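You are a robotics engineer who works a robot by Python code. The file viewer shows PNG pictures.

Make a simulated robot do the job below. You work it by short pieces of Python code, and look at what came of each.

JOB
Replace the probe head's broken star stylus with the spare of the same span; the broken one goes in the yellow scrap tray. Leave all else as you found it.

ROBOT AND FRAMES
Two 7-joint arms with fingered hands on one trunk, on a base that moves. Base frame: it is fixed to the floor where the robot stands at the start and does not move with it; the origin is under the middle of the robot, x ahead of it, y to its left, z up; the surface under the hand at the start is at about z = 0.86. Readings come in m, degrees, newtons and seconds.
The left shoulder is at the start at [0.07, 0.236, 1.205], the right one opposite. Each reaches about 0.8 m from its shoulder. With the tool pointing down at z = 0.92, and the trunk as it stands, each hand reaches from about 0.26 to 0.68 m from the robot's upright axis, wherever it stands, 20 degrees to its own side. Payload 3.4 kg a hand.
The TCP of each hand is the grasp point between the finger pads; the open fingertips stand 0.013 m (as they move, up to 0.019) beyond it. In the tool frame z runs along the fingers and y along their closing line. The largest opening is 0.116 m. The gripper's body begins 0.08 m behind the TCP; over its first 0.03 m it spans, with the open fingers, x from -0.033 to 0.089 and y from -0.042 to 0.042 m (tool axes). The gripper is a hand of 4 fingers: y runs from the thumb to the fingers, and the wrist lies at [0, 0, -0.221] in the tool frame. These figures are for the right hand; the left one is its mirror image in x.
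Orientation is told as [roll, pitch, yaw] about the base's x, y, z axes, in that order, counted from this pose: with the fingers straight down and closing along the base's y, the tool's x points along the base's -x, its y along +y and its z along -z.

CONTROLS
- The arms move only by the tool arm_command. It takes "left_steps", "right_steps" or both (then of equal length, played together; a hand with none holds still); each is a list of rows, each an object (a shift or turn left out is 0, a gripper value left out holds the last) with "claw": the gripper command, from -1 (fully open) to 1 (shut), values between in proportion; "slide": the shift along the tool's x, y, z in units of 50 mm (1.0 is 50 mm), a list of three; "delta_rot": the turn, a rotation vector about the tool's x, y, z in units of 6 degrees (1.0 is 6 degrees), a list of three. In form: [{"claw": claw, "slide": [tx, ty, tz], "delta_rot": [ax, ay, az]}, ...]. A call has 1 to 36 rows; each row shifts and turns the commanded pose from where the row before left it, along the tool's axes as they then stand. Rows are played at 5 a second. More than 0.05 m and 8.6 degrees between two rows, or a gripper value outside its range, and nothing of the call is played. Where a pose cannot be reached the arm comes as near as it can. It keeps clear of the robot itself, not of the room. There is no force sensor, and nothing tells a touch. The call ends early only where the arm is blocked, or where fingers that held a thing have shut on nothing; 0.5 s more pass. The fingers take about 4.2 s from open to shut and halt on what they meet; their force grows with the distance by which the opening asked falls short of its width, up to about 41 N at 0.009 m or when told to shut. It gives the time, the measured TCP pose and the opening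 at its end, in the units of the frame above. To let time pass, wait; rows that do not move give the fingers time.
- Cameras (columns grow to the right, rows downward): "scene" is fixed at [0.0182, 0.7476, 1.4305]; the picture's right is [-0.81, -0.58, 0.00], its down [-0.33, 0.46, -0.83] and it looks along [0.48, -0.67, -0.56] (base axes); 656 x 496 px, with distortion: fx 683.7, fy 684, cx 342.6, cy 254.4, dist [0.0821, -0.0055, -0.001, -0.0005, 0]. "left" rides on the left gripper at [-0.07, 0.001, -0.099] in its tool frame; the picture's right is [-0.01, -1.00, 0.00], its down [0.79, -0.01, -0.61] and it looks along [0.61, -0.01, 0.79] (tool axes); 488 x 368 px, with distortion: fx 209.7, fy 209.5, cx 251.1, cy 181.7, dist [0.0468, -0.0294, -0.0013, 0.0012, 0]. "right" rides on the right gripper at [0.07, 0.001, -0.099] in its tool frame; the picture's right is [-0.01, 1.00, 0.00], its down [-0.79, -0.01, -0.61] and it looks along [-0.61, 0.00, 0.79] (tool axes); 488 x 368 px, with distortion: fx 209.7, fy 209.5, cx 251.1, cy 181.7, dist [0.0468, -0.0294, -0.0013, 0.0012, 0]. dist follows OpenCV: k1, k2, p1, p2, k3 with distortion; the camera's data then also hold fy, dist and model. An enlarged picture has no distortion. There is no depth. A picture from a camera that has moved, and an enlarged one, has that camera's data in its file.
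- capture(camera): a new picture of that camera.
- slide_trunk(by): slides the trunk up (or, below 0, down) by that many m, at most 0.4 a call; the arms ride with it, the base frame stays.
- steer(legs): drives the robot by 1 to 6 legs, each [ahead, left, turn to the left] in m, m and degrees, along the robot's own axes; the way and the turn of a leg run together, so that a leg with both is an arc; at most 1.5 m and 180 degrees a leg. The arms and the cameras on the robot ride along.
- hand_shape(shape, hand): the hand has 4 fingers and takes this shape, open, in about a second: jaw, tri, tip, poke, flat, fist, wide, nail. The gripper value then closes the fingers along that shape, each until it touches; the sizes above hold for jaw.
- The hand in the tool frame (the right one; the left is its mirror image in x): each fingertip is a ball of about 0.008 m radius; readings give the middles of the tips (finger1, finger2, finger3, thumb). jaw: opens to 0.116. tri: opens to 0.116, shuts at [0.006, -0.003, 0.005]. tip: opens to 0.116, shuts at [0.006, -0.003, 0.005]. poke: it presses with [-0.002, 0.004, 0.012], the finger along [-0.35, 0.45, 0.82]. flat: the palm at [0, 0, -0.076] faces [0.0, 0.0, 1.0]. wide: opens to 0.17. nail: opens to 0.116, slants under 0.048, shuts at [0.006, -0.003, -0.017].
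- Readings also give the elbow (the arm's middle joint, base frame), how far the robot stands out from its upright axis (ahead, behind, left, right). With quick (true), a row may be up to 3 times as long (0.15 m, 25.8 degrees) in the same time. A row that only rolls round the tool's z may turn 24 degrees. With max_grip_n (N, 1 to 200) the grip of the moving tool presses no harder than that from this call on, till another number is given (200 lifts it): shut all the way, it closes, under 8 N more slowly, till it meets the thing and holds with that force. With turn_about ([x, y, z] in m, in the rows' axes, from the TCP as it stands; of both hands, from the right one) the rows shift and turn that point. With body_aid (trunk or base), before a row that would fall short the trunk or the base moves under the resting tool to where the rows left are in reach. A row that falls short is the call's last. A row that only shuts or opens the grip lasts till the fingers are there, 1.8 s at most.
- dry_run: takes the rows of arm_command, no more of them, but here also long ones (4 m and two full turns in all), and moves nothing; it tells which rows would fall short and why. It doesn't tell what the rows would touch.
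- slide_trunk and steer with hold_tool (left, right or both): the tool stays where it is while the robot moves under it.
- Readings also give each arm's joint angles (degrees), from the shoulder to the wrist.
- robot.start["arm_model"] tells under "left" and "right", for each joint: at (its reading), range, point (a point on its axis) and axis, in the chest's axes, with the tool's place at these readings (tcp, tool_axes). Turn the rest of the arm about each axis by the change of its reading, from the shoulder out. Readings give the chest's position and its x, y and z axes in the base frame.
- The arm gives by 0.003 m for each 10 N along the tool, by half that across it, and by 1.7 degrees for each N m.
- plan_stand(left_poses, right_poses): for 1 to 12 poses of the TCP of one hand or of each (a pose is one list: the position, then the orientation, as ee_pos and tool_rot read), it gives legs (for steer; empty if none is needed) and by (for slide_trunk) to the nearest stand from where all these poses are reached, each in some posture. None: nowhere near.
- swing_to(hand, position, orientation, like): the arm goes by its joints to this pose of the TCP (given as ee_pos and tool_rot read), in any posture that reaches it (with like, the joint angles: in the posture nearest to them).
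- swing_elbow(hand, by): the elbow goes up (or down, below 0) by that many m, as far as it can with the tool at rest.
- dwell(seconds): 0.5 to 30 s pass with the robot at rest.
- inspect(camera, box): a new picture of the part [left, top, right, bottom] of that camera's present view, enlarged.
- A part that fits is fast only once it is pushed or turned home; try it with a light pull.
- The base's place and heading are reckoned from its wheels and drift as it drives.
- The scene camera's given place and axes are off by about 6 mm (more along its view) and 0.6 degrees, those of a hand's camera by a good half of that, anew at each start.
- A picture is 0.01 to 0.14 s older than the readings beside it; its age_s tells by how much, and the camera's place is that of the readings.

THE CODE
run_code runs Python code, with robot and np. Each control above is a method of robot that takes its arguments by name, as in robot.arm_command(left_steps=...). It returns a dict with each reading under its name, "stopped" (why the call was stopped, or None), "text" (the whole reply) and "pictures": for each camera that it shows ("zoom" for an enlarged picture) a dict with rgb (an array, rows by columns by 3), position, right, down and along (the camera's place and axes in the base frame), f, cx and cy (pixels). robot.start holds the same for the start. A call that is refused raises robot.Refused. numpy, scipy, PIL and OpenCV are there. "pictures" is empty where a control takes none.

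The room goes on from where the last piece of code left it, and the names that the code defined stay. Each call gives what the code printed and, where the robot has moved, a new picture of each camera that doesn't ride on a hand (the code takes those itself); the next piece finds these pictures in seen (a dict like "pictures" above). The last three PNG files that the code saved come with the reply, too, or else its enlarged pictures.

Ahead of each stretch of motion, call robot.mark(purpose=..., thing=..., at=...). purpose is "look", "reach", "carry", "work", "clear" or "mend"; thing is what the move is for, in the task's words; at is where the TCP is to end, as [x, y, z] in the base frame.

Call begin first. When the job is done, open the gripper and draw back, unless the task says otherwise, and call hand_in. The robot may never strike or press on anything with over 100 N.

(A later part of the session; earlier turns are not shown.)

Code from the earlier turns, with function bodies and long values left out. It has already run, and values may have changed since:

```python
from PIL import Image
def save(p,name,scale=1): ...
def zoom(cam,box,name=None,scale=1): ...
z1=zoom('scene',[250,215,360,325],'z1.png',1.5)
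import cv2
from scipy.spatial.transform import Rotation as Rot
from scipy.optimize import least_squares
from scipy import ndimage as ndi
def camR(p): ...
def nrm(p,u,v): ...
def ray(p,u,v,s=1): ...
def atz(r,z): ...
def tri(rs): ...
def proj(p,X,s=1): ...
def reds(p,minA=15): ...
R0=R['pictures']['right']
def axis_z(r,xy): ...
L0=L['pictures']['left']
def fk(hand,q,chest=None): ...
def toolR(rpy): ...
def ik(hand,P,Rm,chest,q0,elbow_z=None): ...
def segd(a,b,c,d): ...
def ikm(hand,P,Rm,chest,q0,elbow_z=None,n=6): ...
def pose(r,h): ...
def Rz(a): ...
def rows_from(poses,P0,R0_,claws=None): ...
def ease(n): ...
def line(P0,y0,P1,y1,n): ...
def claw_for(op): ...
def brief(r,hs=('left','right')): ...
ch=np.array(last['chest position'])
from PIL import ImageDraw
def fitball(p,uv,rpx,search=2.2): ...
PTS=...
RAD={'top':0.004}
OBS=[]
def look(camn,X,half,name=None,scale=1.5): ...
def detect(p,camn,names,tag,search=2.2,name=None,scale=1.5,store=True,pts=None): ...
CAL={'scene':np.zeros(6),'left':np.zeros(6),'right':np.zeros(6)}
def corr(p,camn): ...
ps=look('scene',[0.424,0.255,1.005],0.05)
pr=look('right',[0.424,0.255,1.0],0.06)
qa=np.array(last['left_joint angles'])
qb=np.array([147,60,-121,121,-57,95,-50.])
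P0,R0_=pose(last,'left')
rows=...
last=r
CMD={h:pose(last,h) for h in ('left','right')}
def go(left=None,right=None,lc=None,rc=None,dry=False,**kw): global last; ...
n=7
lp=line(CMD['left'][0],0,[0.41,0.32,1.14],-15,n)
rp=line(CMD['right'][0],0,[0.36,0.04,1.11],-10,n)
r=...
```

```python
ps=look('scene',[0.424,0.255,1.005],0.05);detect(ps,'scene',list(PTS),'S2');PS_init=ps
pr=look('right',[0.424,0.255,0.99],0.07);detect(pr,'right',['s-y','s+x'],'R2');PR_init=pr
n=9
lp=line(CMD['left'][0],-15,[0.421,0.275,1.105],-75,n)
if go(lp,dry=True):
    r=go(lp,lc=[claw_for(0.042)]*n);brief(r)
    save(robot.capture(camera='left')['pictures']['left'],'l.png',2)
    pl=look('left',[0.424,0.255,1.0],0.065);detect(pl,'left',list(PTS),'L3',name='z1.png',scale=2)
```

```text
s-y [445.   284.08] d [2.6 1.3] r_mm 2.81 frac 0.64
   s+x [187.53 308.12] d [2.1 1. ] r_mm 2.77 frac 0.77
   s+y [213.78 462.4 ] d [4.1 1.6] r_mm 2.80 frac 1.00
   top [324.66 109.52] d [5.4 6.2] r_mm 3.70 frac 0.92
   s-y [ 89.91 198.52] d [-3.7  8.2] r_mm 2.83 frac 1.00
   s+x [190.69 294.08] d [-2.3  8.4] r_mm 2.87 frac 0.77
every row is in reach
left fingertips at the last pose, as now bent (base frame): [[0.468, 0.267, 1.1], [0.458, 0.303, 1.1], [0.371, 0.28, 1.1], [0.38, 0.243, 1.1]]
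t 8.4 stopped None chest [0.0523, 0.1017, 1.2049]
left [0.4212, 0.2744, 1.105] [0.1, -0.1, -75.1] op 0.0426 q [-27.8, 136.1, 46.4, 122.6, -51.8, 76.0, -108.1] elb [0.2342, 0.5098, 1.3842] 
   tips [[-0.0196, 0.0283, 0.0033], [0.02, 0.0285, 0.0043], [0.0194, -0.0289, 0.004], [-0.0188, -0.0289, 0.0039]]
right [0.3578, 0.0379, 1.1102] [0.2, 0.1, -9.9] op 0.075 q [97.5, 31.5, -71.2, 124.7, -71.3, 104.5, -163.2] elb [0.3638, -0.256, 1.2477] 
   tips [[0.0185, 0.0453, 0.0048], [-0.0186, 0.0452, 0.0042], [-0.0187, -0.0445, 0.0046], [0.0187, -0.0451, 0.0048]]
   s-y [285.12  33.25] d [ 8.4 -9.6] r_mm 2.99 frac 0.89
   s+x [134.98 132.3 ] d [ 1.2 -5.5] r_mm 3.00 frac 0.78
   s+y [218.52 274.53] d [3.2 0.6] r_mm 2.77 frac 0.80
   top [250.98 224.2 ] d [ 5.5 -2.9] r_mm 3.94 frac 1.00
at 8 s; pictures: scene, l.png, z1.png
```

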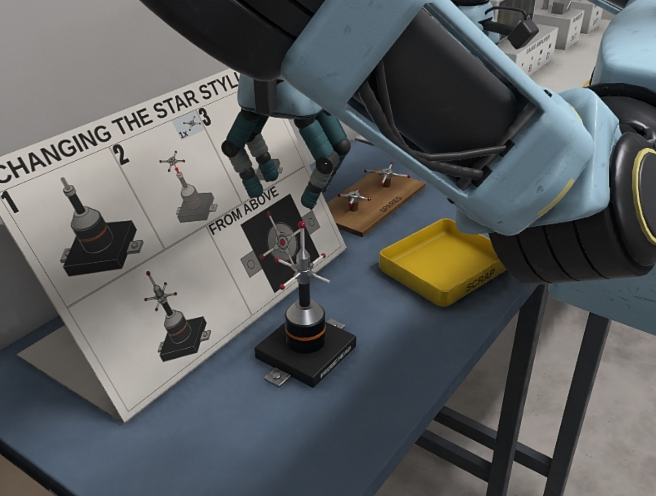

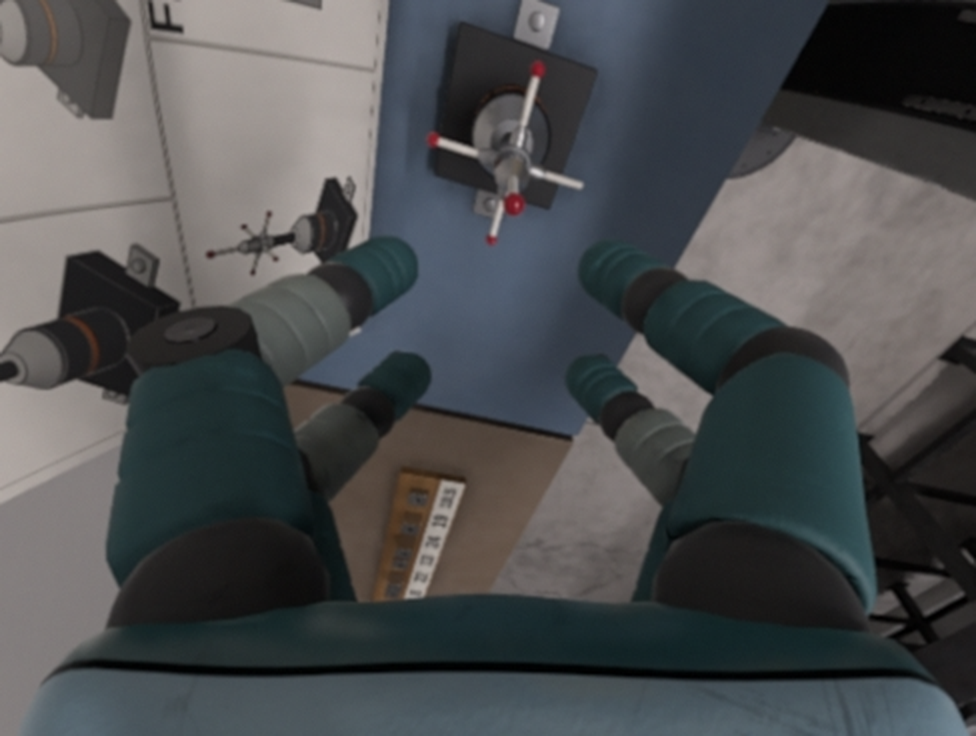

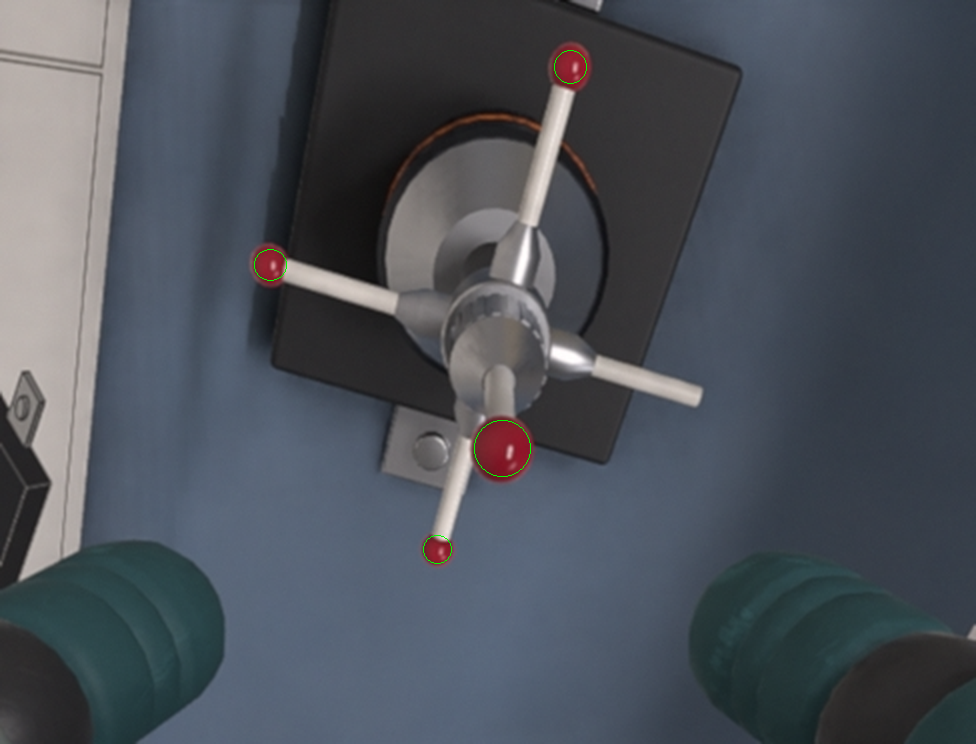

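```python
def BA(verbose=True,sp=0.0003,sr=0.06,obs=None):
    obs=OBS if obs is None else obs
    names=sorted({o['pt'] for o in obs});cams=['scene','left','right'];tags=sorted({o['tag'] for o in obs if o['cam']!='scene'})
    x0=np.r_[np.concatenate([PTS[n] for n in names]),np.concatenate([CAL[c] for c in cams]),np.zeros(6*len(tags))]
    N=3*len(names)
    def f(x):
        e=[]
        for o in obs:
            X=x[3*names.index(o['pt']):][:3];c=x[N+6*cams.index(o['cam']):][:6]
            if o['cam']!='scene': c=c+x[N+18+6*tags.index(o['tag']):][:6]
            v=Rot.from_rotvec(c[3:]).as_matrix().T@(o['R'].T@(X-o['pos'])-c[:3]);v/=np.linalg.norm(v)
            e+=list((v-o['n'])/(1e-4 if o['cam']=='scene' else 3e-4))
        for i,cn in enumerate(cams):
            c=x[N+6*i:][:6];k=1 if cn=='scene' else 0.5
            e+=list(c[:3]/(0.005*k))+list(c[3:]/np.radians(0.5*k))
        t=x[N+18:].reshape(-1,6);e+=list((t[:,:3]/sp).ravel())+list((t[:,3:]/np.radians(sr)).ravel())
        g=lambda n:x[3*names.index(n):][:3]
        c=(g('s-y')+g('s+y'))/2
        e+=list((g('top')[:2]-c[:2])/0.0002)+[(g('s-y')[2]-g('s+y')[2])/0.0002,(g('s+x')[2]-c[2])/0.0002]
        return np.array(e)
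    s=least_squares(f,x0,x_scale=1e-3);x=s.x;sd=np.sqrt(np.diag(np.linalg.inv(s.jac.T@s.jac)))
    for i,n in enumerate(names):
        PTS[n]=x[3*i:3*i+3]
        if verbose: print(n,PTS[n],'sd mm',(sd[3*i:3*i+3]*1e3).round(2))
    for i,cn in enumerate(cams):
        CAL[cn]=x[N+6*i:][:6]
        if verbose: print(cn,(CAL[cn][:3]*1e3).round(2),np.degrees(CAL[cn][3:]).round(2))
    if verbose:
        print('cost',s.cost,len(s.fun)-len(x))
        for i,t in enumerate(tags): c=x[N+18+6*i:][:6];print(' ',t,(c[:3]*1e3).round(2),np.degrees(c[3:]).round(3))
BA()
print(np.linalg.norm(PTS['s-y']-PTS['s+y']))
```

```text
s+x [0.4596 0.2565 0.9822] sd mm [0.66 0.58 2.07]
s+y [0.4217 0.2946 0.9822] sd mm [0.57 0.54 2.05]
s-y [0.4216 0.2184 0.9822] sd mm [0.6  0.59 2.06]
top [0.4216 0.2566 1.0439] sd mm [0.55 0.53 1.91]
scene [-7.96 -2.34 -2.56] [ 0.1   0.62 -0.  ]
left [1.   1.59 3.88] [-0.06 -0.08 -0.34]
right [ 1.71 -1.31 -2.59] [0.07 0.15 0.04]
cost 11.472623911607384 58
  L2 [ 0.07  0.24 -0.25] [-0.031  0.003  0.007]
  L3 [-0.06 -0.21  0.3 ] [ 0.028 -0.008 -0.026]
  R1 [-0.09 -0.13  0.02] [ 0.02  -0.009 -0.025]
  R2 [ 0.11  0.11 -0.05] [-0.015  0.018  0.027]
0.07618743729044196
at 8 s; pictures: none, as the robot has not moved
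```

```python
OFF={'left':np.array([-0.019,0,0.004]),'right':np.array([0.019,0,0.004])}
def pline(h,G0,y0,G1,y1,n):
    return [(G-Rm@OFF[h],Rm) for G,Rm in line(G0,y0,G1,y1,n)]
def Gcmd(h): return CMD[h][0]+CMD[h][1]@OFF[h]
def Gmeas(h,r=None):
    r=last if r is None else r
    P,Rm=pose(r,h);t=np.array(r[h+'_fingertips']);return P+Rm@((t[0]+t[3])/2)
AX=PTS['top'][:2].copy()
n=9
lp=pline('left',Gcmd('left'),-75,[*AX,1.064],-132,n)
robot.mark(purpose='reach',thing='centre stylus of the probe head',at=[0.434,0.271,0.999])
if go(lp+pline('left',[*AX,1.064],-132,[*AX,0.995],-132,3),dry=True):
    r=go(lp,lc=[claw_for(0.027)]*n);brief(r,['left']);print(Gmeas('left'),Gcmd('left'))
    save(robot.capture(camera='left')['pictures']['left'],'l.png',2)
    pl=look('left',[0.4216,0.2565,1.0],0.065);detect(pl,'left',list(PTS),'L4',name='z1.png',scale=2)
    BA()
```

```text
every row is in reach
left fingertips at the last pose, as now bent (base frame): [[0.442, 0.236, 0.995], [0.467, 0.264, 0.995], [0.424, 0.303, 0.995], [0.399, 0.274, 0.995]]
t 10.7 stopped None chest [0.0525, 0.1017, 1.2049]
left [0.433, 0.2693, 1.0682] [0.0, 0.1, -131.8] op 0.0271 q [-40.0, 133.7, 52.5, 122.7, -61.2, 75.8, -160.4] elb [0.2645, 0.5177, 1.3519] 
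   tips [[-0.0193, 0.0212, 0.0059], [0.0193, 0.0218, 0.0048], [0.0196, -0.0217, 0.0054], [-0.0191, -0.0213, 0.0056]]
[0.4202 0.255  1.0624] [0.4216 0.2566 1.064 ]
   s-y [162.92  55.58] d [ 1.8 -5.2] r_mm 2.87 frac 0.87
   s+x [167.88 225.09] d [ 0.9 -3.7] r_mm 2.83 frac 0.31
   s+y [312.32 234.48] d [ 1.8 -4. ] r_mm 2.65 frac 0.50
   top [241.64 222.66] d [ 2.4 -6.2] r_mm 3.71 frac 0.99
s+x [0.4588 0.2568 0.9825] sd mm [0.38 0.34 1.98]
s+y [0.4208 0.2949 0.9825] sd mm [0.31 0.31 1.96]
s-y [0.4208 0.2188 0.9825] sd mm [0.35 0.38 1.97]
top [0.4208 0.2569 1.0442] sd mm [0.3  0.3  1.85]
scene [-6.23 -1.6  -2.77] [ 0.14  0.52 -0.02]
left [1.34 2.61 4.43] [ 0.01 -0.07 -0.38]
right [ 2.41 -2.04 -2.97] [0.04 0.12 0.06]
cost 18.04911829986706 70
  L2 [-0.15  0.22 -0.16] [-0.034 -0.018  0.003]
  L3 [ 0.29 -0.49  0.22] [ 0.038  0.003 -0.028]
  L4 [-0.11  0.31  0.01] [-0.004  0.011  0.004]
  R1 [-0.09 -0.13  0.03] [ 0.014 -0.014 -0.025]
  R2 [ 0.13  0.1  -0.07] [-0.012  0.021  0.028]
at 11 s; pictures: scene, l.png, z1.png
```

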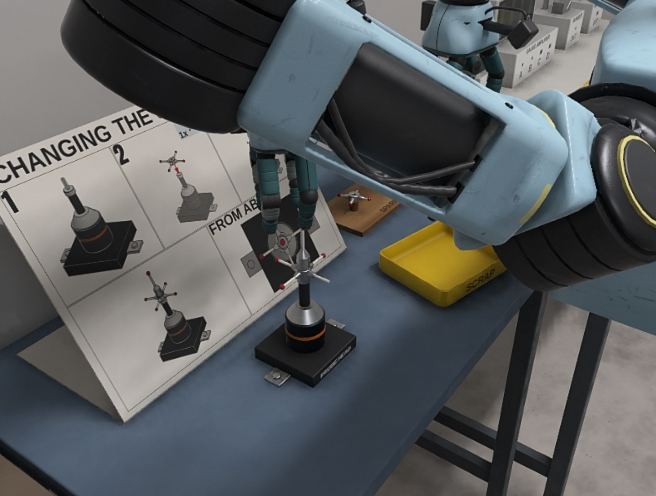

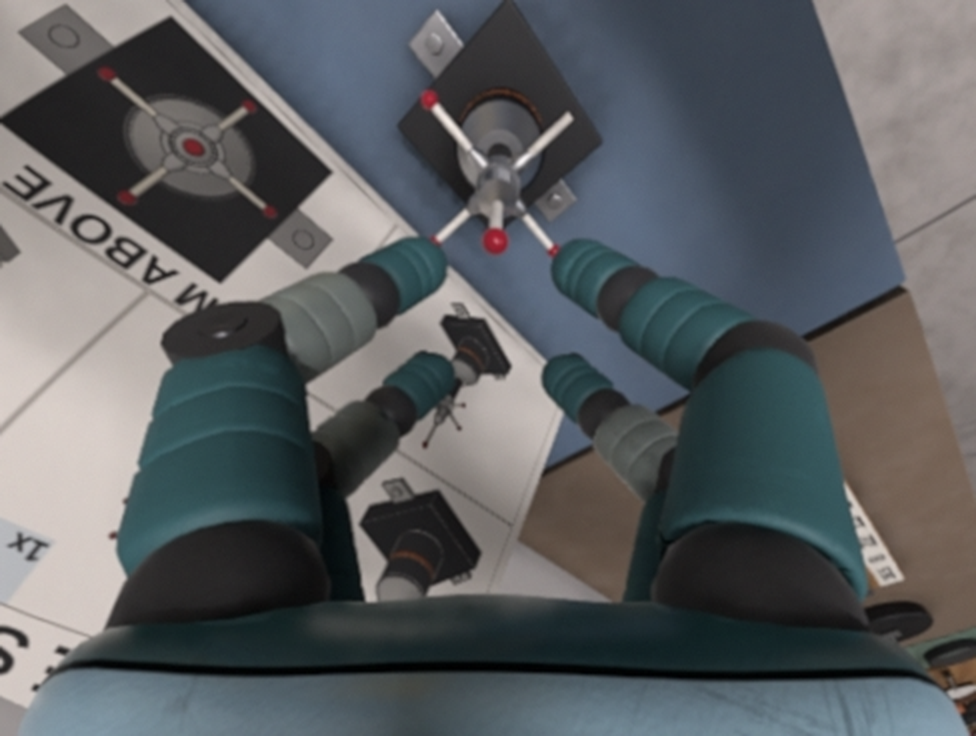

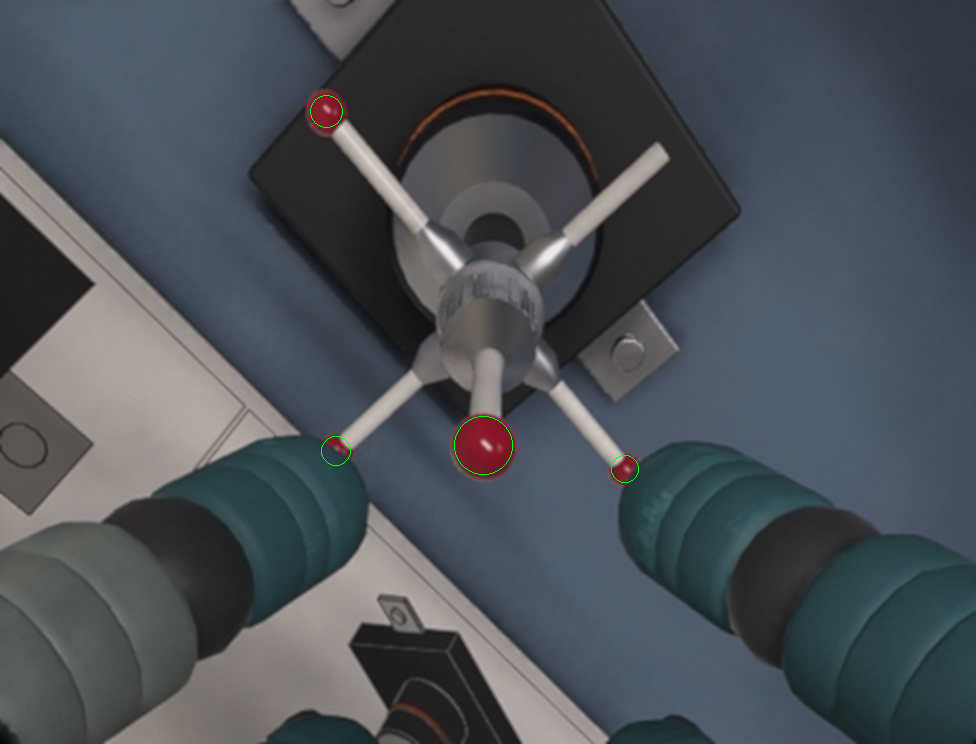

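```python
OBS[:]=[o for o in OBS if o['frac']>0.55]
def tips_w(h,r=None):
    r=last if r is None else r
    P,Rm=pose(r,h);return [P+Rm@np.array(t) for t in r[h+'_fingertips']]
def overlay(p,camn,name,spheres=(),circles=(),scale=2,lines=()):
    pc=corr(p,camn);im=Image.fromarray(p['rgb']).resize((int(p['rgb'].shape[1]*scale),int(p['rgb'].shape[0]*scale)),Image.LANCZOS);dr=ImageDraw.Draw(im)
    for X,r_ in spheres:
        d=np.array(X)-pc['position'];D=np.linalg.norm(d);d/=D;a=np.cross(d,[0.3,0.2,1]);a/=np.linalg.norm(a);b=np.cross(d,a);rr=r_/np.sqrt(1-(r_/D)**2)
        dr.line([tuple(proj(pc,X+rr*(a*np.cos(t)+b*np.sin(t)),scale)) for t in np.linspace(0,2*np.pi,60)],fill=(255,255,0))
    for X,r_ in circles:
        dr.line([tuple(proj(pc,np.array(X)+r_*np.array([np.cos(t),np.sin(t),0]),scale)) for t in np.linspace(0,2*np.pi,60)],fill=(0,255,0))
    for A,B in lines: dr.line([tuple(proj(pc,A,scale)),tuple(proj(pc,B,scale))],fill=(255,0,255))
    im.save(name)
BA(False)
sp=[(t,0.008) for t in tips_w('left')]
pl=look('left',pose(last,'left')[0],0.04);overlay(pl,'left','z1.png',sp)
AX=PTS['top'][:2].copy();zs=PTS['s-y'][2]
ps=look('scene',[0.424,0.258,1.025],0.06);overlay(ps,'scene','z2.png',sp,[([*AX,zs+0.0055],0.009),([*AX,zs-0.0055],0.009),([*AX,zs+0.0215],0.0075)],2)
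pr=look('right',[0.424,0.258,1.0],0.05);overlay(pr,'right','z3.png',sp,[([*AX,zs+0.0055],0.009),([*AX,zs-0.0055],0.009),([*AX,zs+0.0215],0.0075)],2)
```

```text
at 11 s; pictures: z1.png, z2.png, z3.png
```

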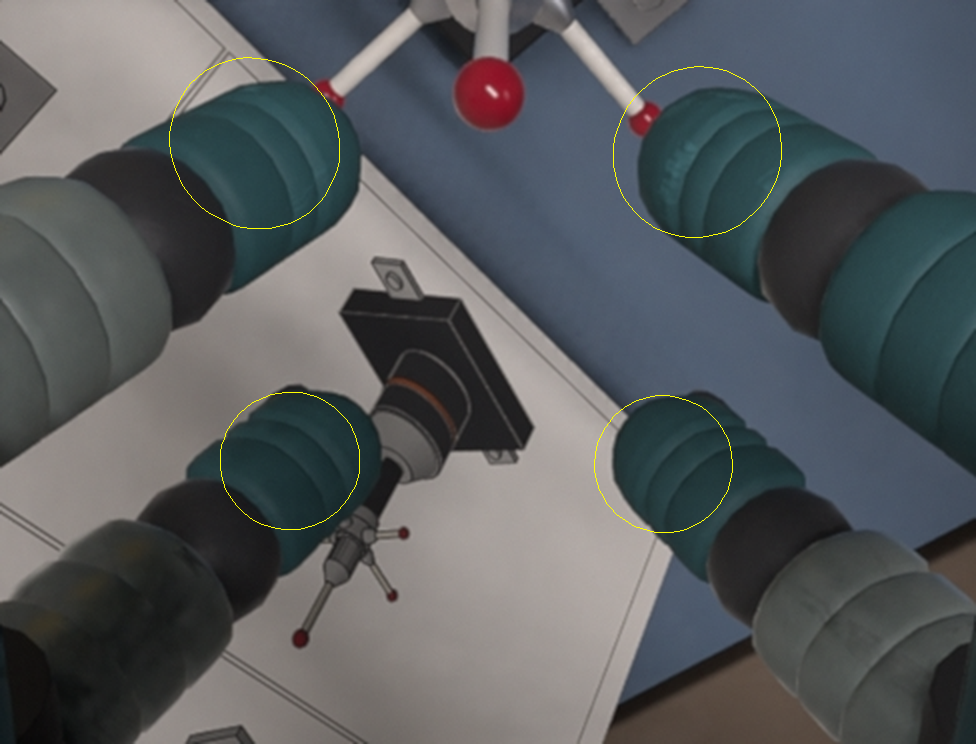

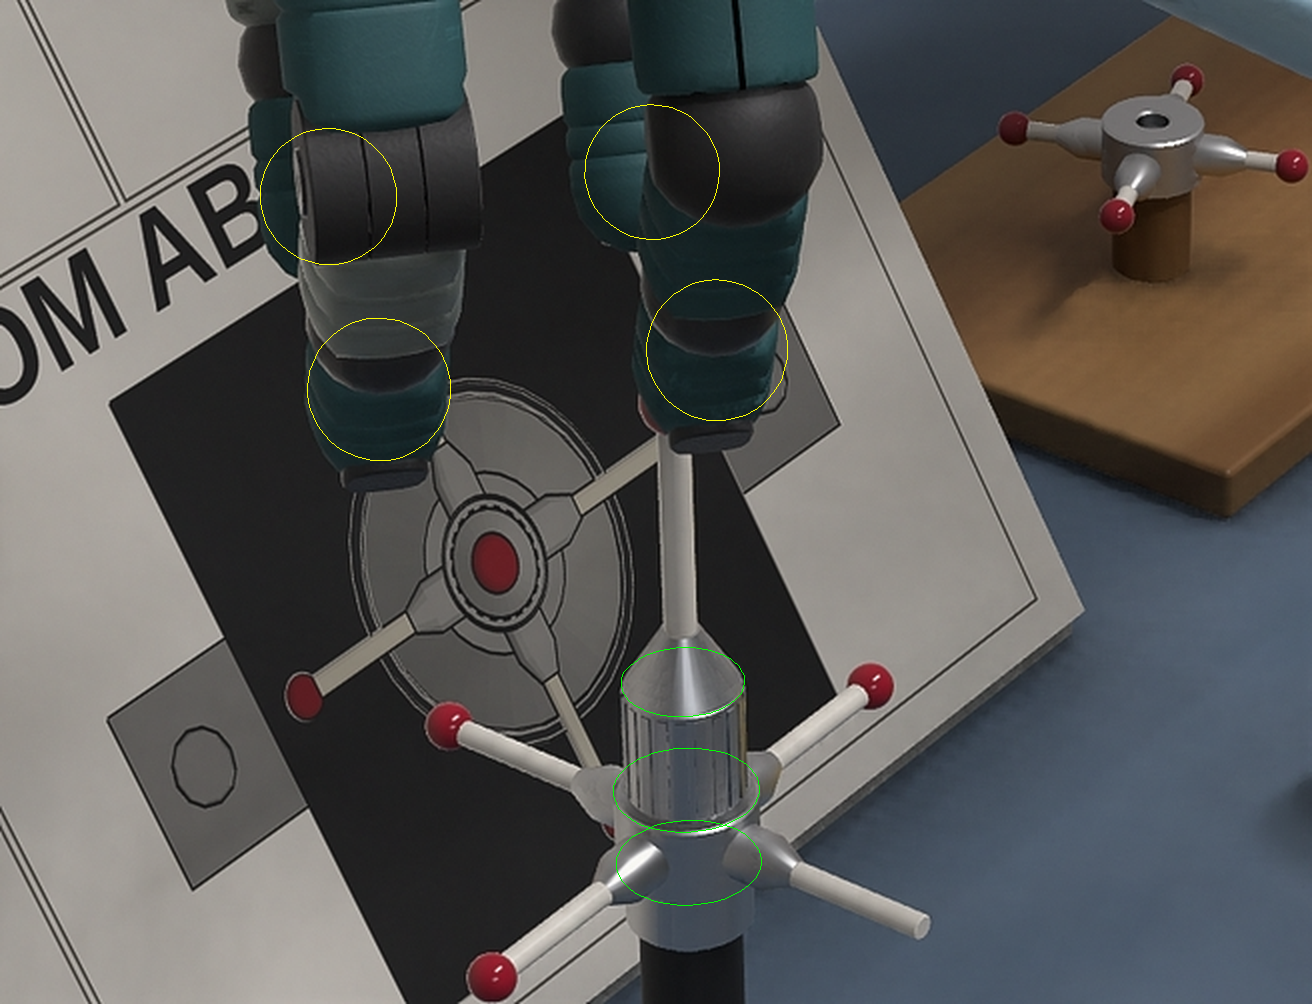

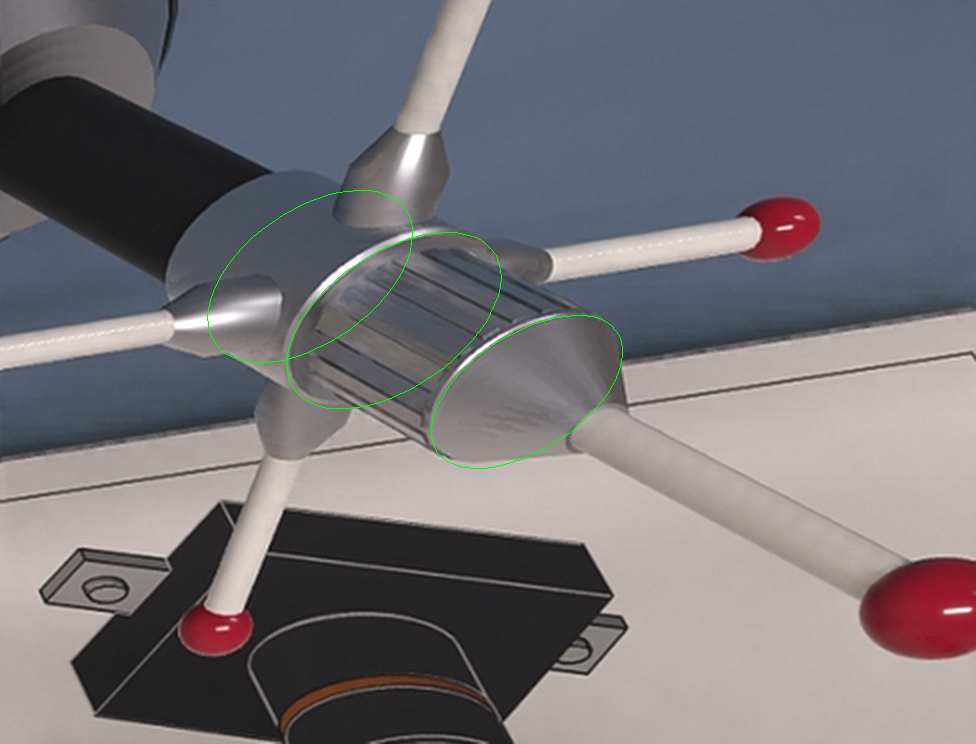

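```python
PL4=pl
LOG={'L2':dict(cmd=(np.array([0.41,0.32,1.14]),toolR([0,0,-15])),meas=(np.array([0.4093,0.3188,1.1387]),toolR([-0.1,0,-15.0]))),
'L3':dict(cmd=(np.array([0.421,0.275,1.105]),toolR([0,0,-75])),meas=(np.array([0.4212,0.2744,1.105]),toolR([0.1,-0.1,-75.1]))),
'L4':dict(cmd=CMD['left'],meas=pose(last,'left'))}
for t in LOG:
    o=[o for o in OBS if o['tag']==t][0];P,Rm=LOG[t]['meas']
    print(t,Rm.T@(o['pos']-P),(Rm.T@o['R']).T.ravel(),'meas-cmd',(P-LOG[t]['cmd'][0])*1e3)
P,Rm=pose(robot.start,'left');print(Rm.T@(L0['position']-P))
print([ (o['tag'],o['pt']) for o in OBS if o['cam']=='left'])
rr=robot.capture(camera='left');print(rr.keys(),rr['pictures']['left']['position'])
# lateral finger constraints: (camera-frame nominal midpoint, observed u/f)
tw=tips_w('left');FC=[]
for (a,b),u in (((0,3),499.5),((1,2),496.5)):
    X=(tw[a]+tw[b])/2;FC.append(('left',camR(pl).T@(X-pl['position']),((u+.5)/2-.5-pl['cx'])/pl['f']))
def BA(verbose=True,sp=0.0006,sr=0.1,obs=None,sf=0.0003):
    obs=OBS if obs is None else obs
    names=sorted({o['pt'] for o in obs});cams=['scene','left','right'];tags=sorted({o['tag'] for o in obs if o['cam']!='scene'})
    x0=np.r_[np.concatenate([PTS[n] for n in names]),np.concatenate([CAL[c] for c in cams]),np.zeros(6*len(tags))]
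    N=3*len(names)
    def f(x):
        e=[]
        for o in obs:
            X=x[3*names.index(o['pt']):][:3];c=x[N+6*cams.index(o['cam']):][:6]
            if o['cam']!='scene': c=c+x[N+18+6*tags.index(o['tag']):][:6]
            v=Rot.from_rotvec(c[3:]).as_matrix().T@(o['R'].T@(X-o['pos'])-c[:3]);v/=np.linalg.norm(v)
            e+=list((v-o['n'])/(1e-4 if o['cam']=='scene' else 3e-4))
        for i,cn in enumerate(cams):
            c=x[N+6*i:][:6];k=1 if cn=='scene' else 0.5
            e+=list(c[:3]/(0.005*k))+list(c[3:]/np.radians(0.5*k))
        for cn,Xc,uo in FC:
            c=x[N+6*cams.index(cn):][:6];v=Rot.from_rotvec(c[3:]).as_matrix().T@(Xc-c[:3]);e.append((v[0]-uo*v[2])/sf)
        t=x[N+18:].reshape(-1,6);e+=list((t[:,:3]/sp).ravel())+list((t[:,3:]/np.radians(sr)).ravel())
        g=lambda n:x[3*names.index(n):][:3]
        c=(g('s-y')+g('s+y'))/2
        e+=list((g('top')[:2]-c[:2])/0.0001)+[(g('s-y')[2]-g('s+y')[2])/0.0001,(g('s+x')[2]-c[2])/0.0001,(c[2]-0.9835)/0.001]
        return np.array(e)
    s=least_squares(f,x0,x_scale=1e-3);x=s.x;sd=np.sqrt(np.diag(np.linalg.inv(s.jac.T@s.jac)))
    for i,n in enumerate(names):
        PTS[n]=x[3*i:3*i+3]
        if verbose: print(n,PTS[n],'sd mm',(sd[3*i:3*i+3]*1e3).round(2))
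    for i,cn in enumerate(cams):
        CAL[cn]=x[N+6*i:][:6]
        if verbose: print(cn,(CAL[cn][:3]*1e3).round(2),np.degrees(CAL[cn][3:]).round(2))
    if verbose:
        print('cost',s.cost,len(s.fun)-len(x))
        for i,t in enumerate(tags):
            c=x[N+18+6*i:][:6];Rm=[o for o in obs if o['tag']==t][0]['R'];print(' ',t,'base',(Rm@c[:3]*1e3).round(2),np.degrees(Rm@c[3:]).round(3))
BA(sf=1);BA()
```

```text
L2 [-0.0702  0.0013 -0.0987] [-0.0088 -1.      0.0013  0.7949 -0.0078 -0.6067  0.6067 -0.0044  0.7949] meas-cmd [-0.7 -1.2 -1.3]
L3 [-0.0686  0.0012 -0.1001] [-0.0111 -0.9999 -0.0019  0.7941 -0.0076 -0.6077  0.6077 -0.0083  0.7941] meas-cmd [ 0.2 -0.6  0. ]
L4 [-0.0693 -0.0019 -0.0987] [-0.0066 -1.      0.0013  0.7939 -0.006  -0.608   0.608  -0.0029  0.7939] meas-cmd [-1.3622 -1.4207  0.2   ]
[-0.0699  0.0012 -0.0972]
[('L2', 's-y'), ('L2', 's+x'), ('L2', 's+y'), ('L2', 'top'), ('L3', 's-y'), ('L3', 's+x'), ('L3', 's+y'), ('L3', 'top'), ('L4', 's-y'), ('L4', 'top')]
dict_keys(['stopped', 'text', 'taken', 'pictures']) [0.3853 0.2188 1.1668]
s+x [0.4588 0.2566 0.9833] sd mm [0.61 0.56 0.92]
s+y [0.4209 0.2947 0.9833] sd mm [0.55 0.52 0.91]
s-y [0.4209 0.2186 0.9833] sd mm [0.57 0.58 0.91]
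top [0.4209 0.2567 1.0449] sd mm [0.54 0.52 0.87]
scene [-6.45 -2.45 -2.5 ] [ 0.13  0.54 -0.03]
left [1.33 2.62 3.44] [-0.1  -0.08 -0.37]
right [ 1.99 -1.35 -2.94] [0.05 0.19 0.01]
cost 10.34422889268788 67
  L2 base [-0.09  0.04  0.41] [0.02  0.04  0.005]
  L3 base [-0.3  -0.3  -0.76] [-0.028 -0.04   0.053]
  L4 base [0.43 0.08 0.29] [ 0.004 -0.01  -0.018]
  R1 base [-0.15 -0.18 -0.11] [-0.019  0.011  0.034]
  R2 base [0.04 0.29 0.2 ] [ 0.043 -0.011 -0.016]
s+x [0.4603 0.2568 0.9831] sd mm [0.47 0.55 0.92]
s+y [0.4221 0.295  0.983 ] sd mm [0.43 0.52 0.91]
s-y [0.4222 0.2185 0.9831] sd mm [0.46 0.58 0.91]
top [0.4222 0.2568 1.0448] sd mm [0.42 0.52 0.87]
scene [-7.61 -2.08 -5.15] [ 0.18  0.56 -0.03]
left [-0.57  2.75  2.39] [-0.14 -0.08 -0.36]
right [ 1.51 -0.41 -3.23] [ 0.02  0.18 -0.  ]
cost 17.706158946502796 67
  L2 base [ 0.5  -1.03  0.42] [-0.044  0.01   0.032]
  L3 base [-0.77 -0.44 -0.83] [-0.056 -0.025  0.065]
  L4 base [0.3  1.29 0.37] [ 0.09  -0.026  0.017]
  R1 base [-0.2  -0.13 -0.04] [-0.012  0.015  0.04 ]
  R2 base [0.1  0.21 0.18] [ 0.032 -0.018 -0.023]
at 11 s; pictures: none, as the robot has not moved
```

```python
LOG['R1']=dict(cmd=(np.array([0.3339,0.1206,1.1631]),toolR([-0.1,0.1,0])),meas=(np.array([0.3339,0.1206,1.1631]),toolR([-0.1,0.1,0])))
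LOG['R2']=dict(cmd=CMD['right'],meas=(np.array([0.3577,0.0381,1.1102]),toolR([0.2,0.1,-9.9])))
MN={}
for h,p0 in (('left',L0),('right',R0)):
    Rs=[pose(robot.start,h)[1].T@camR(p0)]+[LOG[t]['meas'][1].T@[o for o in OBS if o['tag']==t][0]['R'] for t in LOG if t[0]==h[0].upper()]
    MN[h]=(np.array([-0.07 if h=='left' else 0.07,0.001,-0.099]),Rot.from_matrix(Rs).mean().as_matrix())
FC=[('left',np.array([-0.019,0,0.005]),((499.5+.5)/2-.5-PL4['cx'])/PL4['f']),('left',np.array([0.019,0,0.005]),((496.5+.5)/2-.5-PL4['cx'])/PL4['f'])]
COFF={'left':np.zeros(6),'right':np.zeros(6)};TRUE={}
rv=lambda w:Rot.from_rotvec(w).as_matrix()
lg=lambda M:Rot.from_matrix(M).as_rotvec()
def mount(h,c=None):
    c=CAL[h] if c is None else c
    return MN[h][0]+MN[h][1]@c[:3],MN[h][1]@rv(c[3:])
ZPRI=[0.9835,0.002]
def BA(verbose=True,sc=0.0004):
    obs=OBS
    names=sorted({o['pt'] for o in obs});cams=['scene','left','right'];tags=sorted({o['tag'] for o in obs if o['cam']!='scene'})
    first={t:[o for o in obs if o['tag']==t][0] for t in tags}
    x0=np.r_[np.concatenate([PTS[n] for n in names]),np.concatenate([CAL[c] for c in cams]),COFF['left'],COFF['right'],np.zeros(6*len(tags))]
    N=3*len(names)
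    def unpack(x):
        C={c:x[N+6*i:][:6] for i,c in enumerate(cams)};O={'left':x[N+18:N+24],'right':x[N+24:N+30]}
        T={t:(LOG[t]['cmd'][0]+x[N+30+6*i:][:3],rv(x[N+33+6*i:][:3])@LOG[t]['cmd'][1]) for i,t in enumerate(tags)}
        return C,O,T
    def f(x):
        C,O,T=unpack(x);e=[];M={h:mount(h,C[h]) for h in ('left','right')};Rsn=rv(C['scene'][3:])
        for o in obs:
            X=x[3*names.index(o['pt']):][:3]
            if o['cam']=='scene': v=Rsn.T@(o['R'].T@(X-o['pos'])-C['scene'][:3])
            else: P,Rm=T[o['tag']];m=M[o['cam']];v=m[1].T@(Rm.T@(X-P)-m[0])
            e+=list((v/np.linalg.norm(v)-o['n'])/(1e-4 if o['cam']=='scene' else 3e-4))
        for cn in cams:
            c=C[cn];k=1 if cn=='scene' else 0.5
            e+=list(c[:3]/(0.005*k))+list(c[3:]/np.radians(0.5*k))
        for cn,Xt,uo in FC: v=M[cn][1].T@(Xt-M[cn][0]);e.append((v[0]-uo*v[2])/0.0003)
        for i,t in enumerate(tags):
            P,Rm=T[t];o=first[t];h=o['cam'];d=x[N+30+6*i:][:6]
            e+=list((d[:3]-O[h][:3])/LOG[t].get('sc',sc))+list((d[3:]-O[h][3:])/np.radians(0.1))
            e+=list((P-LOG[t]['meas'][0])/0.0008)+list(lg(Rm@LOG[t]['meas'][1].T)/np.radians(0.12))
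            e+=list((P+Rm@MN[h][0]-o['pos'])/0.001)+list(lg(Rm@MN[h][1]@o['R'].T)/np.radians(0.12))
        for h in O: e+=list(O[h][:3]/0.003)+list(O[h][3:]/0.005)
        g=lambda n:x[3*names.index(n):][:3]
        c=(g('s-y')+g('s+y'))/2
        e+=list((g('top')[:2]-c[:2])/0.0001)+[(g('s-y')[2]-g('s+y')[2])/0.0001,(g('s+x')[2]-c[2])/0.0001,(c[2]-ZPRI[0])/ZPRI[1]]
        return np.array(e)
    s=least_squares(f,x0,x_scale=1e-3,max_nfev=6);x=s.x;sd=np.sqrt(np.diag(np.linalg.inv(s.jac.T@s.jac)))
    C,O,T=unpack(x);CAL.update(C);COFF.update(O);TRUE.update(T)
    for i,n in enumerate(names):
        PTS[n]=x[3*i:3*i+3]
        if verbose: print(n,PTS[n],'sd mm',(sd[3*i:3*i+3]*1e3).round(2))
    if verbose:
        print('cost',s.cost,len(s.fun)-len(x))
        for cn in cams: print(cn,(CAL[cn][:3]*1e3).round(2),np.degrees(CAL[cn][3:]).round(2))
        for h in O: print('off',h,(O[h][:3]*1e3).round(2),np.degrees(O[h][3:]).round(2),'mount',mount(h)[0])
        for i,t in enumerate(tags): c=x[N+30+6*i:][:6];print(' ',t,'true-cmd',(c[:3]*1e3).round(2),np.degrees(c[3:]).round(3))
BA()
def est(h):
    return CMD[h][0]+COFF[h][:3],rv(COFF[h][3:])@CMD[h][1]
def corr(p,camn,T=None):
    q=dict(p)
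    if camn=='scene':
        c=CAL[camn];Rm=camR(p);q['position']=np.array(p['position'])+Rm@c[:3];R2=Rm@rv(c[3:])
    else:
        P,Rm=T if T is not None else p.get('T',None) or est(camn);m=mount(camn);q['position']=P+Rm@m[0];R2=Rm@m[1]
    q['right'],q['down'],q['along']=R2.T;return q
def tips_w(h,T=None):
    P,Rm=T or est(h);return [P+Rm@np.array(t) for t in last[h+'_fingertips']]
PL4['T']=TRUE['L4'];sp=[(t,0.008) for t in tips_w('left',TRUE['L4'])]
overlay(PL4,'left','z1.png',sp);overlay(ps,'scene','z2.png',sp,scale=1.5)
```

```text
s+x [0.459  0.2552 0.9831] sd mm [0.45 0.46 1.41]
s+y [0.4209 0.2934 0.9831] sd mm [0.41 0.43 1.41]
s-y [0.4209 0.2171 0.9831] sd mm [0.43 0.48 1.41]
top [0.4209 0.2552 1.0447] sd mm [0.4  0.43 1.34]
cost 25.950673098924913 127
scene [-5.45 -1.86 -3.04] [ 0.21  0.53 -0.  ]
left [1.85 2.09 2.55] [-0.17 -0.04 -0.37]
right [ 0.47 -1.56 -2.33] [-0.05  0.18 -0.  ]
off left [-0.74 -0.6  -0.32] [-0.04 -0.06  0.03] mount [-0.0668 -0.0009 -0.0982]
off right [-1.06 -0.93 -0.12] [0.1  0.01 0.04] mount [ 0.0726  0.0015 -0.0999]
  L2 true-cmd [-0.74 -1.21 -0.82] [-0.065  0.005 -0.012]
  L3 true-cmd [-0.19 -0.34  0.02] [-0.082 -0.089  0.025]
  L4 true-cmd [-1.3  -0.26 -0.18] [ 0.02  -0.096  0.073]
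  R1 true-cmd [-0.81 -0.49  0.  ] [ 0.095 -0.018  0.01 ]
  R2 true-cmd [-1.33 -1.37 -0.24] [0.119 0.045 0.067]
at 11 s; pictures: z1.png, z2.png
```

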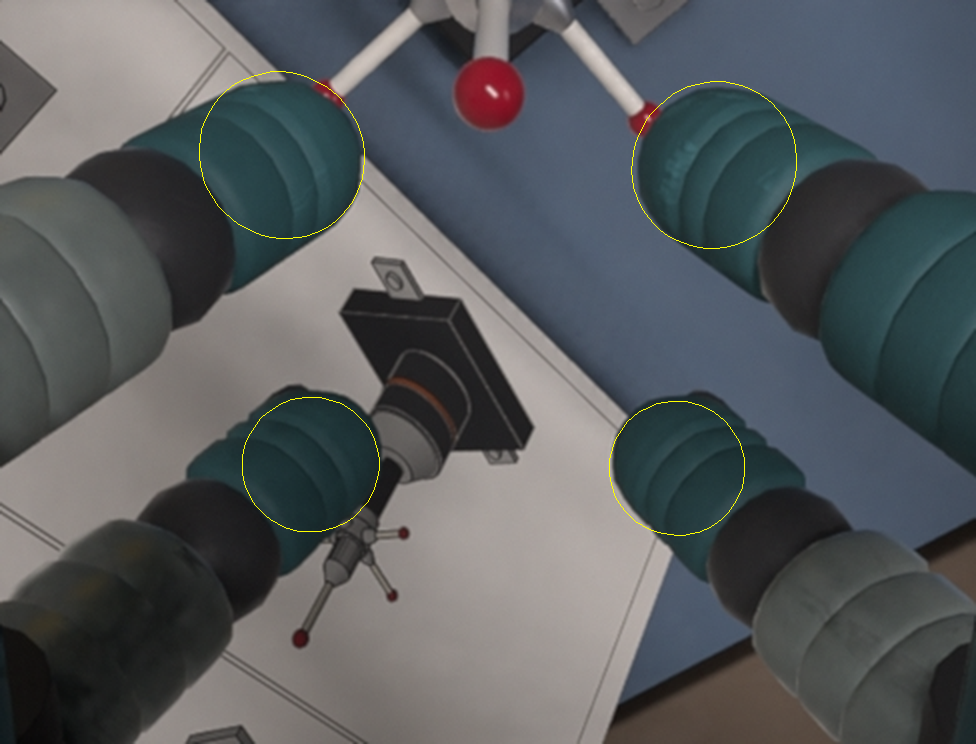

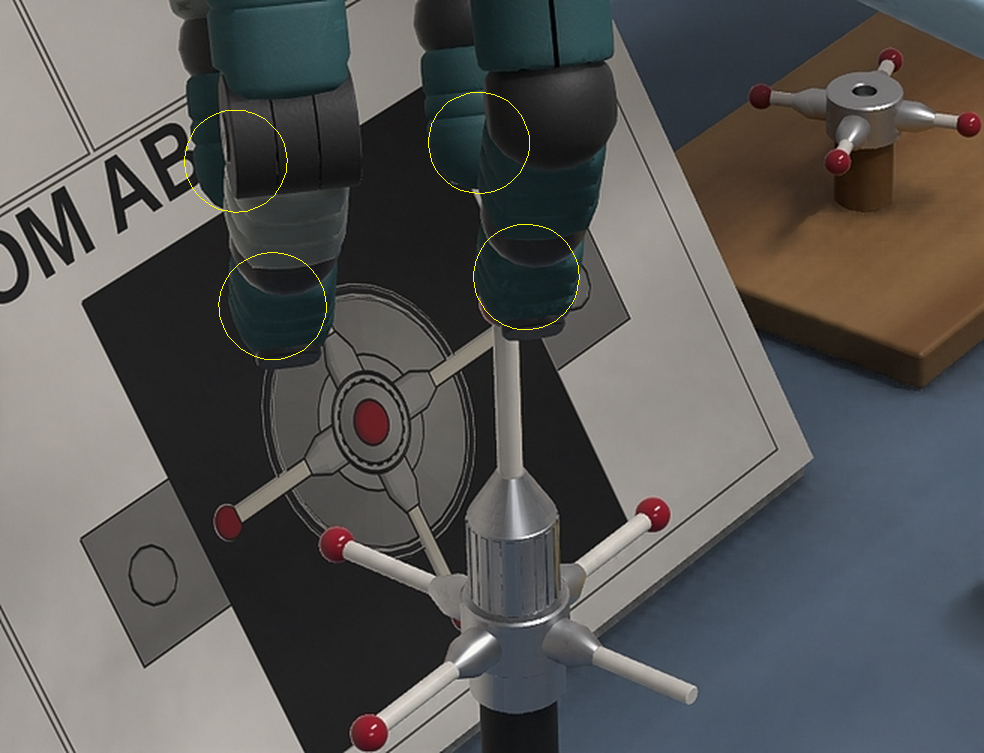

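```python
OFF={'left':np.array([-0.019,0,0.005]),'right':np.array([0.019,0,0.005])}
AX=PTS['top'][:2].copy()
def logtag(t,h): LOG[t]=dict(cmd=CMD[h],meas=pose(last,h))
def report(t,h):
    P,Rm=TRUE[t];G=P+Rm@OFF[h];ax=(PTS['s-y']+PTS['s+y'])/2
    print('pinch',G,'minus axis mm',((G-ax)*1e3).round(2),'tool',(Rm.T@(G-ax)*1e3).round(2),'tilt',np.degrees(Rm[:2,2]).round(2))
GL=np.array([0.4221,0.2555,0.9997])
r=go(pline('left',Gcmd('left'),-132,GL,-132,6));brief(r,['left']);print(Gmeas('left'))
logtag('L5','left')
save(robot.capture(camera='left')['pictures']['left'],'l.png',2)
pl=look('left',[*AX,1.0],0.06);detect(pl,'left',list(PTS),'L5',name='z1.png',scale=2)
OBS[:]=[o for o in OBS if o['frac']>0.55]
BA();report('L5','left')
pr=look('right',[*AX,1.0],0.05,'z2.png',2)
```

```text
t 12.3 stopped None chest [0.0538, 0.101, 1.2061]
left [0.4332, 0.2682, 1.0039] [-0.1, 0.0, -131.8] op 0.0271 q [-46.1, 135.9, 47.1, 124.8, -69.1, 66.7, -157.3] elb [0.2861, 0.5149, 1.3368] 
   tips [[-0.0186, 0.0216, 0.0054], [0.0193, 0.0218, 0.0048], [0.0196, -0.0217, 0.0054], [-0.0191, -0.0213, 0.0056]]
[0.4207 0.2541 0.9984]
   s-y [157.64  59.16] d [-1.9 -0.7] r_mm 2.85 frac 0.88
   s+x [168.68 215.22] d [-1.9  0.1] r_mm 2.58 frac 0.77
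   s+y [306.63 223.62] d [-1.3  0.2] r_mm 2.41 frac 0.78
   top [239.96 267.14] d [-1.5  0.8] r_mm 3.70 frac 1.00
s+x [0.4588 0.2551 0.9832] sd mm [0.38 0.4  1.37]
s+y [0.4207 0.2932 0.9831] sd mm [0.35 0.37 1.36]
s-y [0.4207 0.217  0.9832] sd mm [0.38 0.4  1.36]
top [0.4208 0.2551 1.0447] sd mm [0.34 0.37 1.32]
cost 31.48004838556822 151
scene [-5.22 -2.02 -2.47] [ 0.21  0.53 -0.01]
left [1.85 2.26 2.7 ] [-0.11 -0.02 -0.37]
right [ 0.71 -1.7  -2.42] [-0.04  0.14  0.02]
off left [-0.96 -0.59 -0.51] [-0.01 -0.03  0.06] mount [-0.0666 -0.0009 -0.0982]
off right [-1.06 -0.92 -0.12] [0.1  0.01 0.03] mount [ 0.0728  0.0017 -0.0999]
  L2 true-cmd [-0.91 -1.27 -0.95] [-0.056  0.02  -0.016]
  L3 true-cmd [-0.3  -0.41 -0.06] [-0.075 -0.097  0.017]
  L4 true-cmd [-1.46 -0.38 -0.27] [ 0.013 -0.093  0.092]
  L5 true-cmd [-1.16 -0.31 -0.78] [0.066 0.03  0.144]
  R1 true-cmd [-0.79 -0.49  0.01] [ 0.092 -0.019  0.006]
  R2 true-cmd [-1.35 -1.36 -0.25] [0.119 0.047 0.067]
pinch [0.421  0.2552 0.9989] minus axis mm [ 0.24  0.03 15.76] tool [  0.18   0.14 -15.76] tilt [-0.03  0.07]
at 12 s; pictures: scene, l.png, z1.png, z2.png
```

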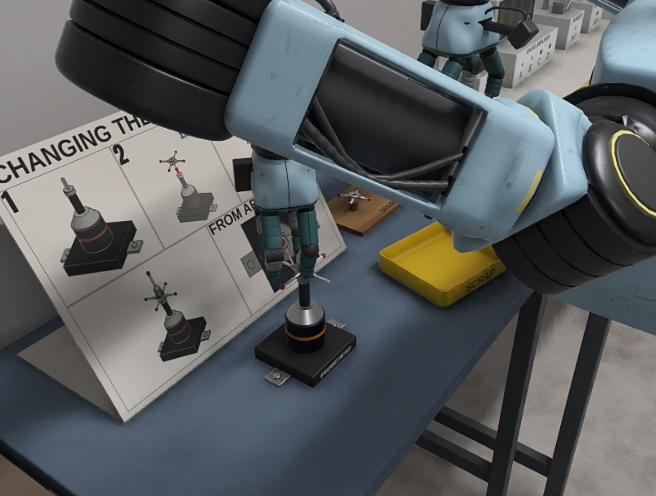

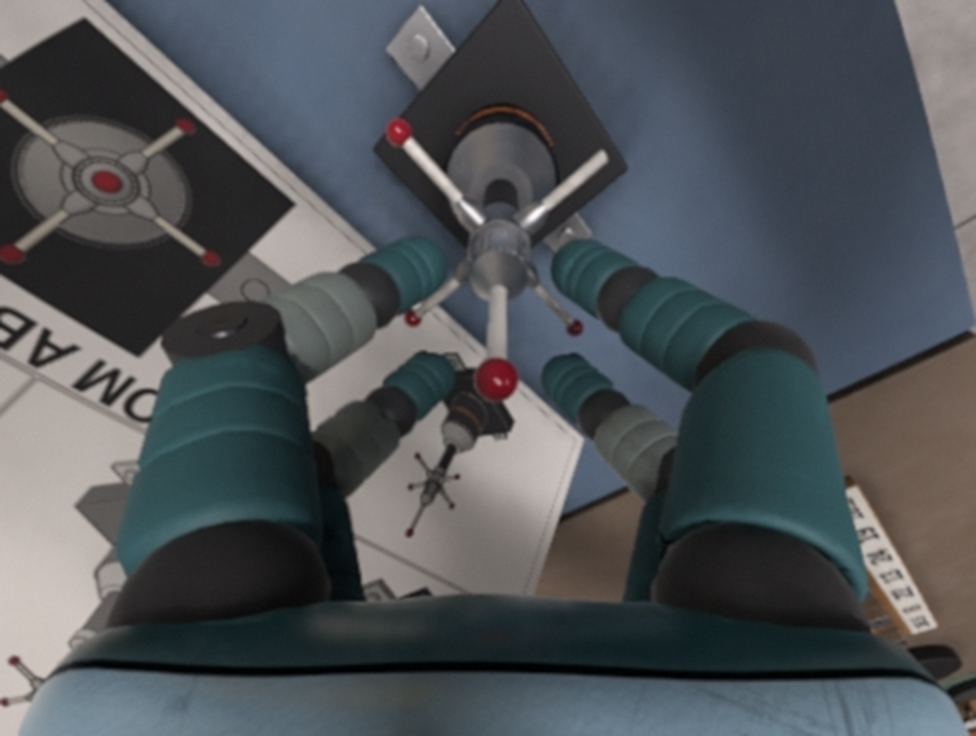

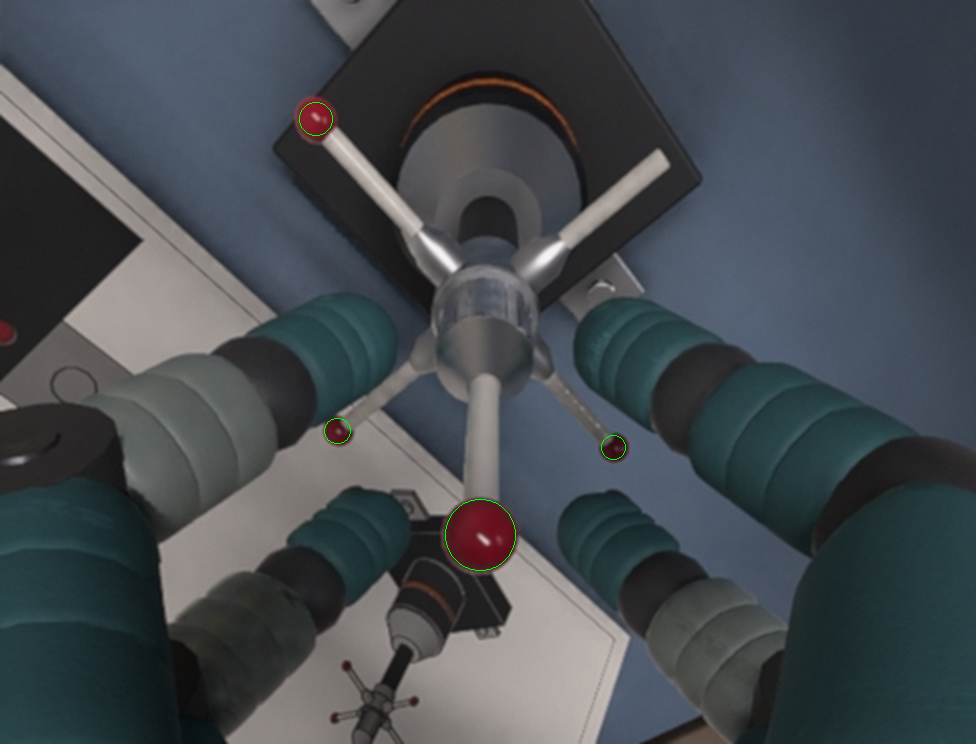

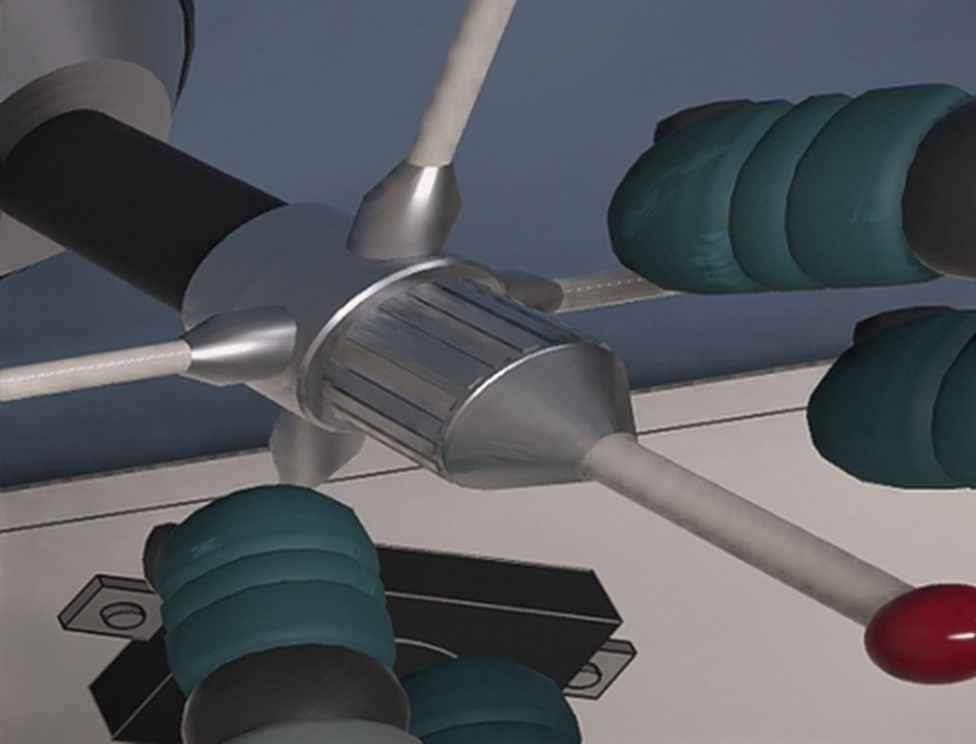

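```python
r=go([CMD['left']],lc=[1],max_grip_n=30);brief(r,['left']);print(Gmeas('left'))
save(robot.capture(camera='left')['pictures']['left'],'l.png',2)
pl=look('left',[*AX,1.0],0.06);dd=detect(pl,'left',list(PTS),'L6',store=False)
PLg0=look('left',[*AX,1.0],0.02,'z1.png',2)
pr=look('right',[*AX,1.0],0.05,'z2.png',2)
```

```text
t 14.8 stopped None chest [0.0535, 0.1014, 1.2061]
left [0.433, 0.2686, 1.0034] [0.0, 0.0, -131.8] op 0.0072 q [-46.1, 135.9, 47.1, 124.8, -69.2, 66.6, -157.2] elb [0.2861, 0.5149, 1.3368] 
   tips [[-0.019, 0.0116, 0.0044], [0.0193, 0.0046, 0.0026], [0.0194, -0.0054, 0.0032], [-0.0199, -0.0114, 0.003]]
[0.4201 0.254  0.9997]
   s-y [156.32  57.8 ] d [-2.2 -1.3] r_mm 2.87 frac 0.85
   s+x none [169.5 214.1]
   s+y [303.83 224.19] d [-2.6  1.8] r_mm 2.31 frac 0.61
   top [236.78 267.48] d [-3.5  2.2] r_mm 3.71 frac 0.92
at 15 s; pictures: scene, l.png, z1.png, z2.png
```

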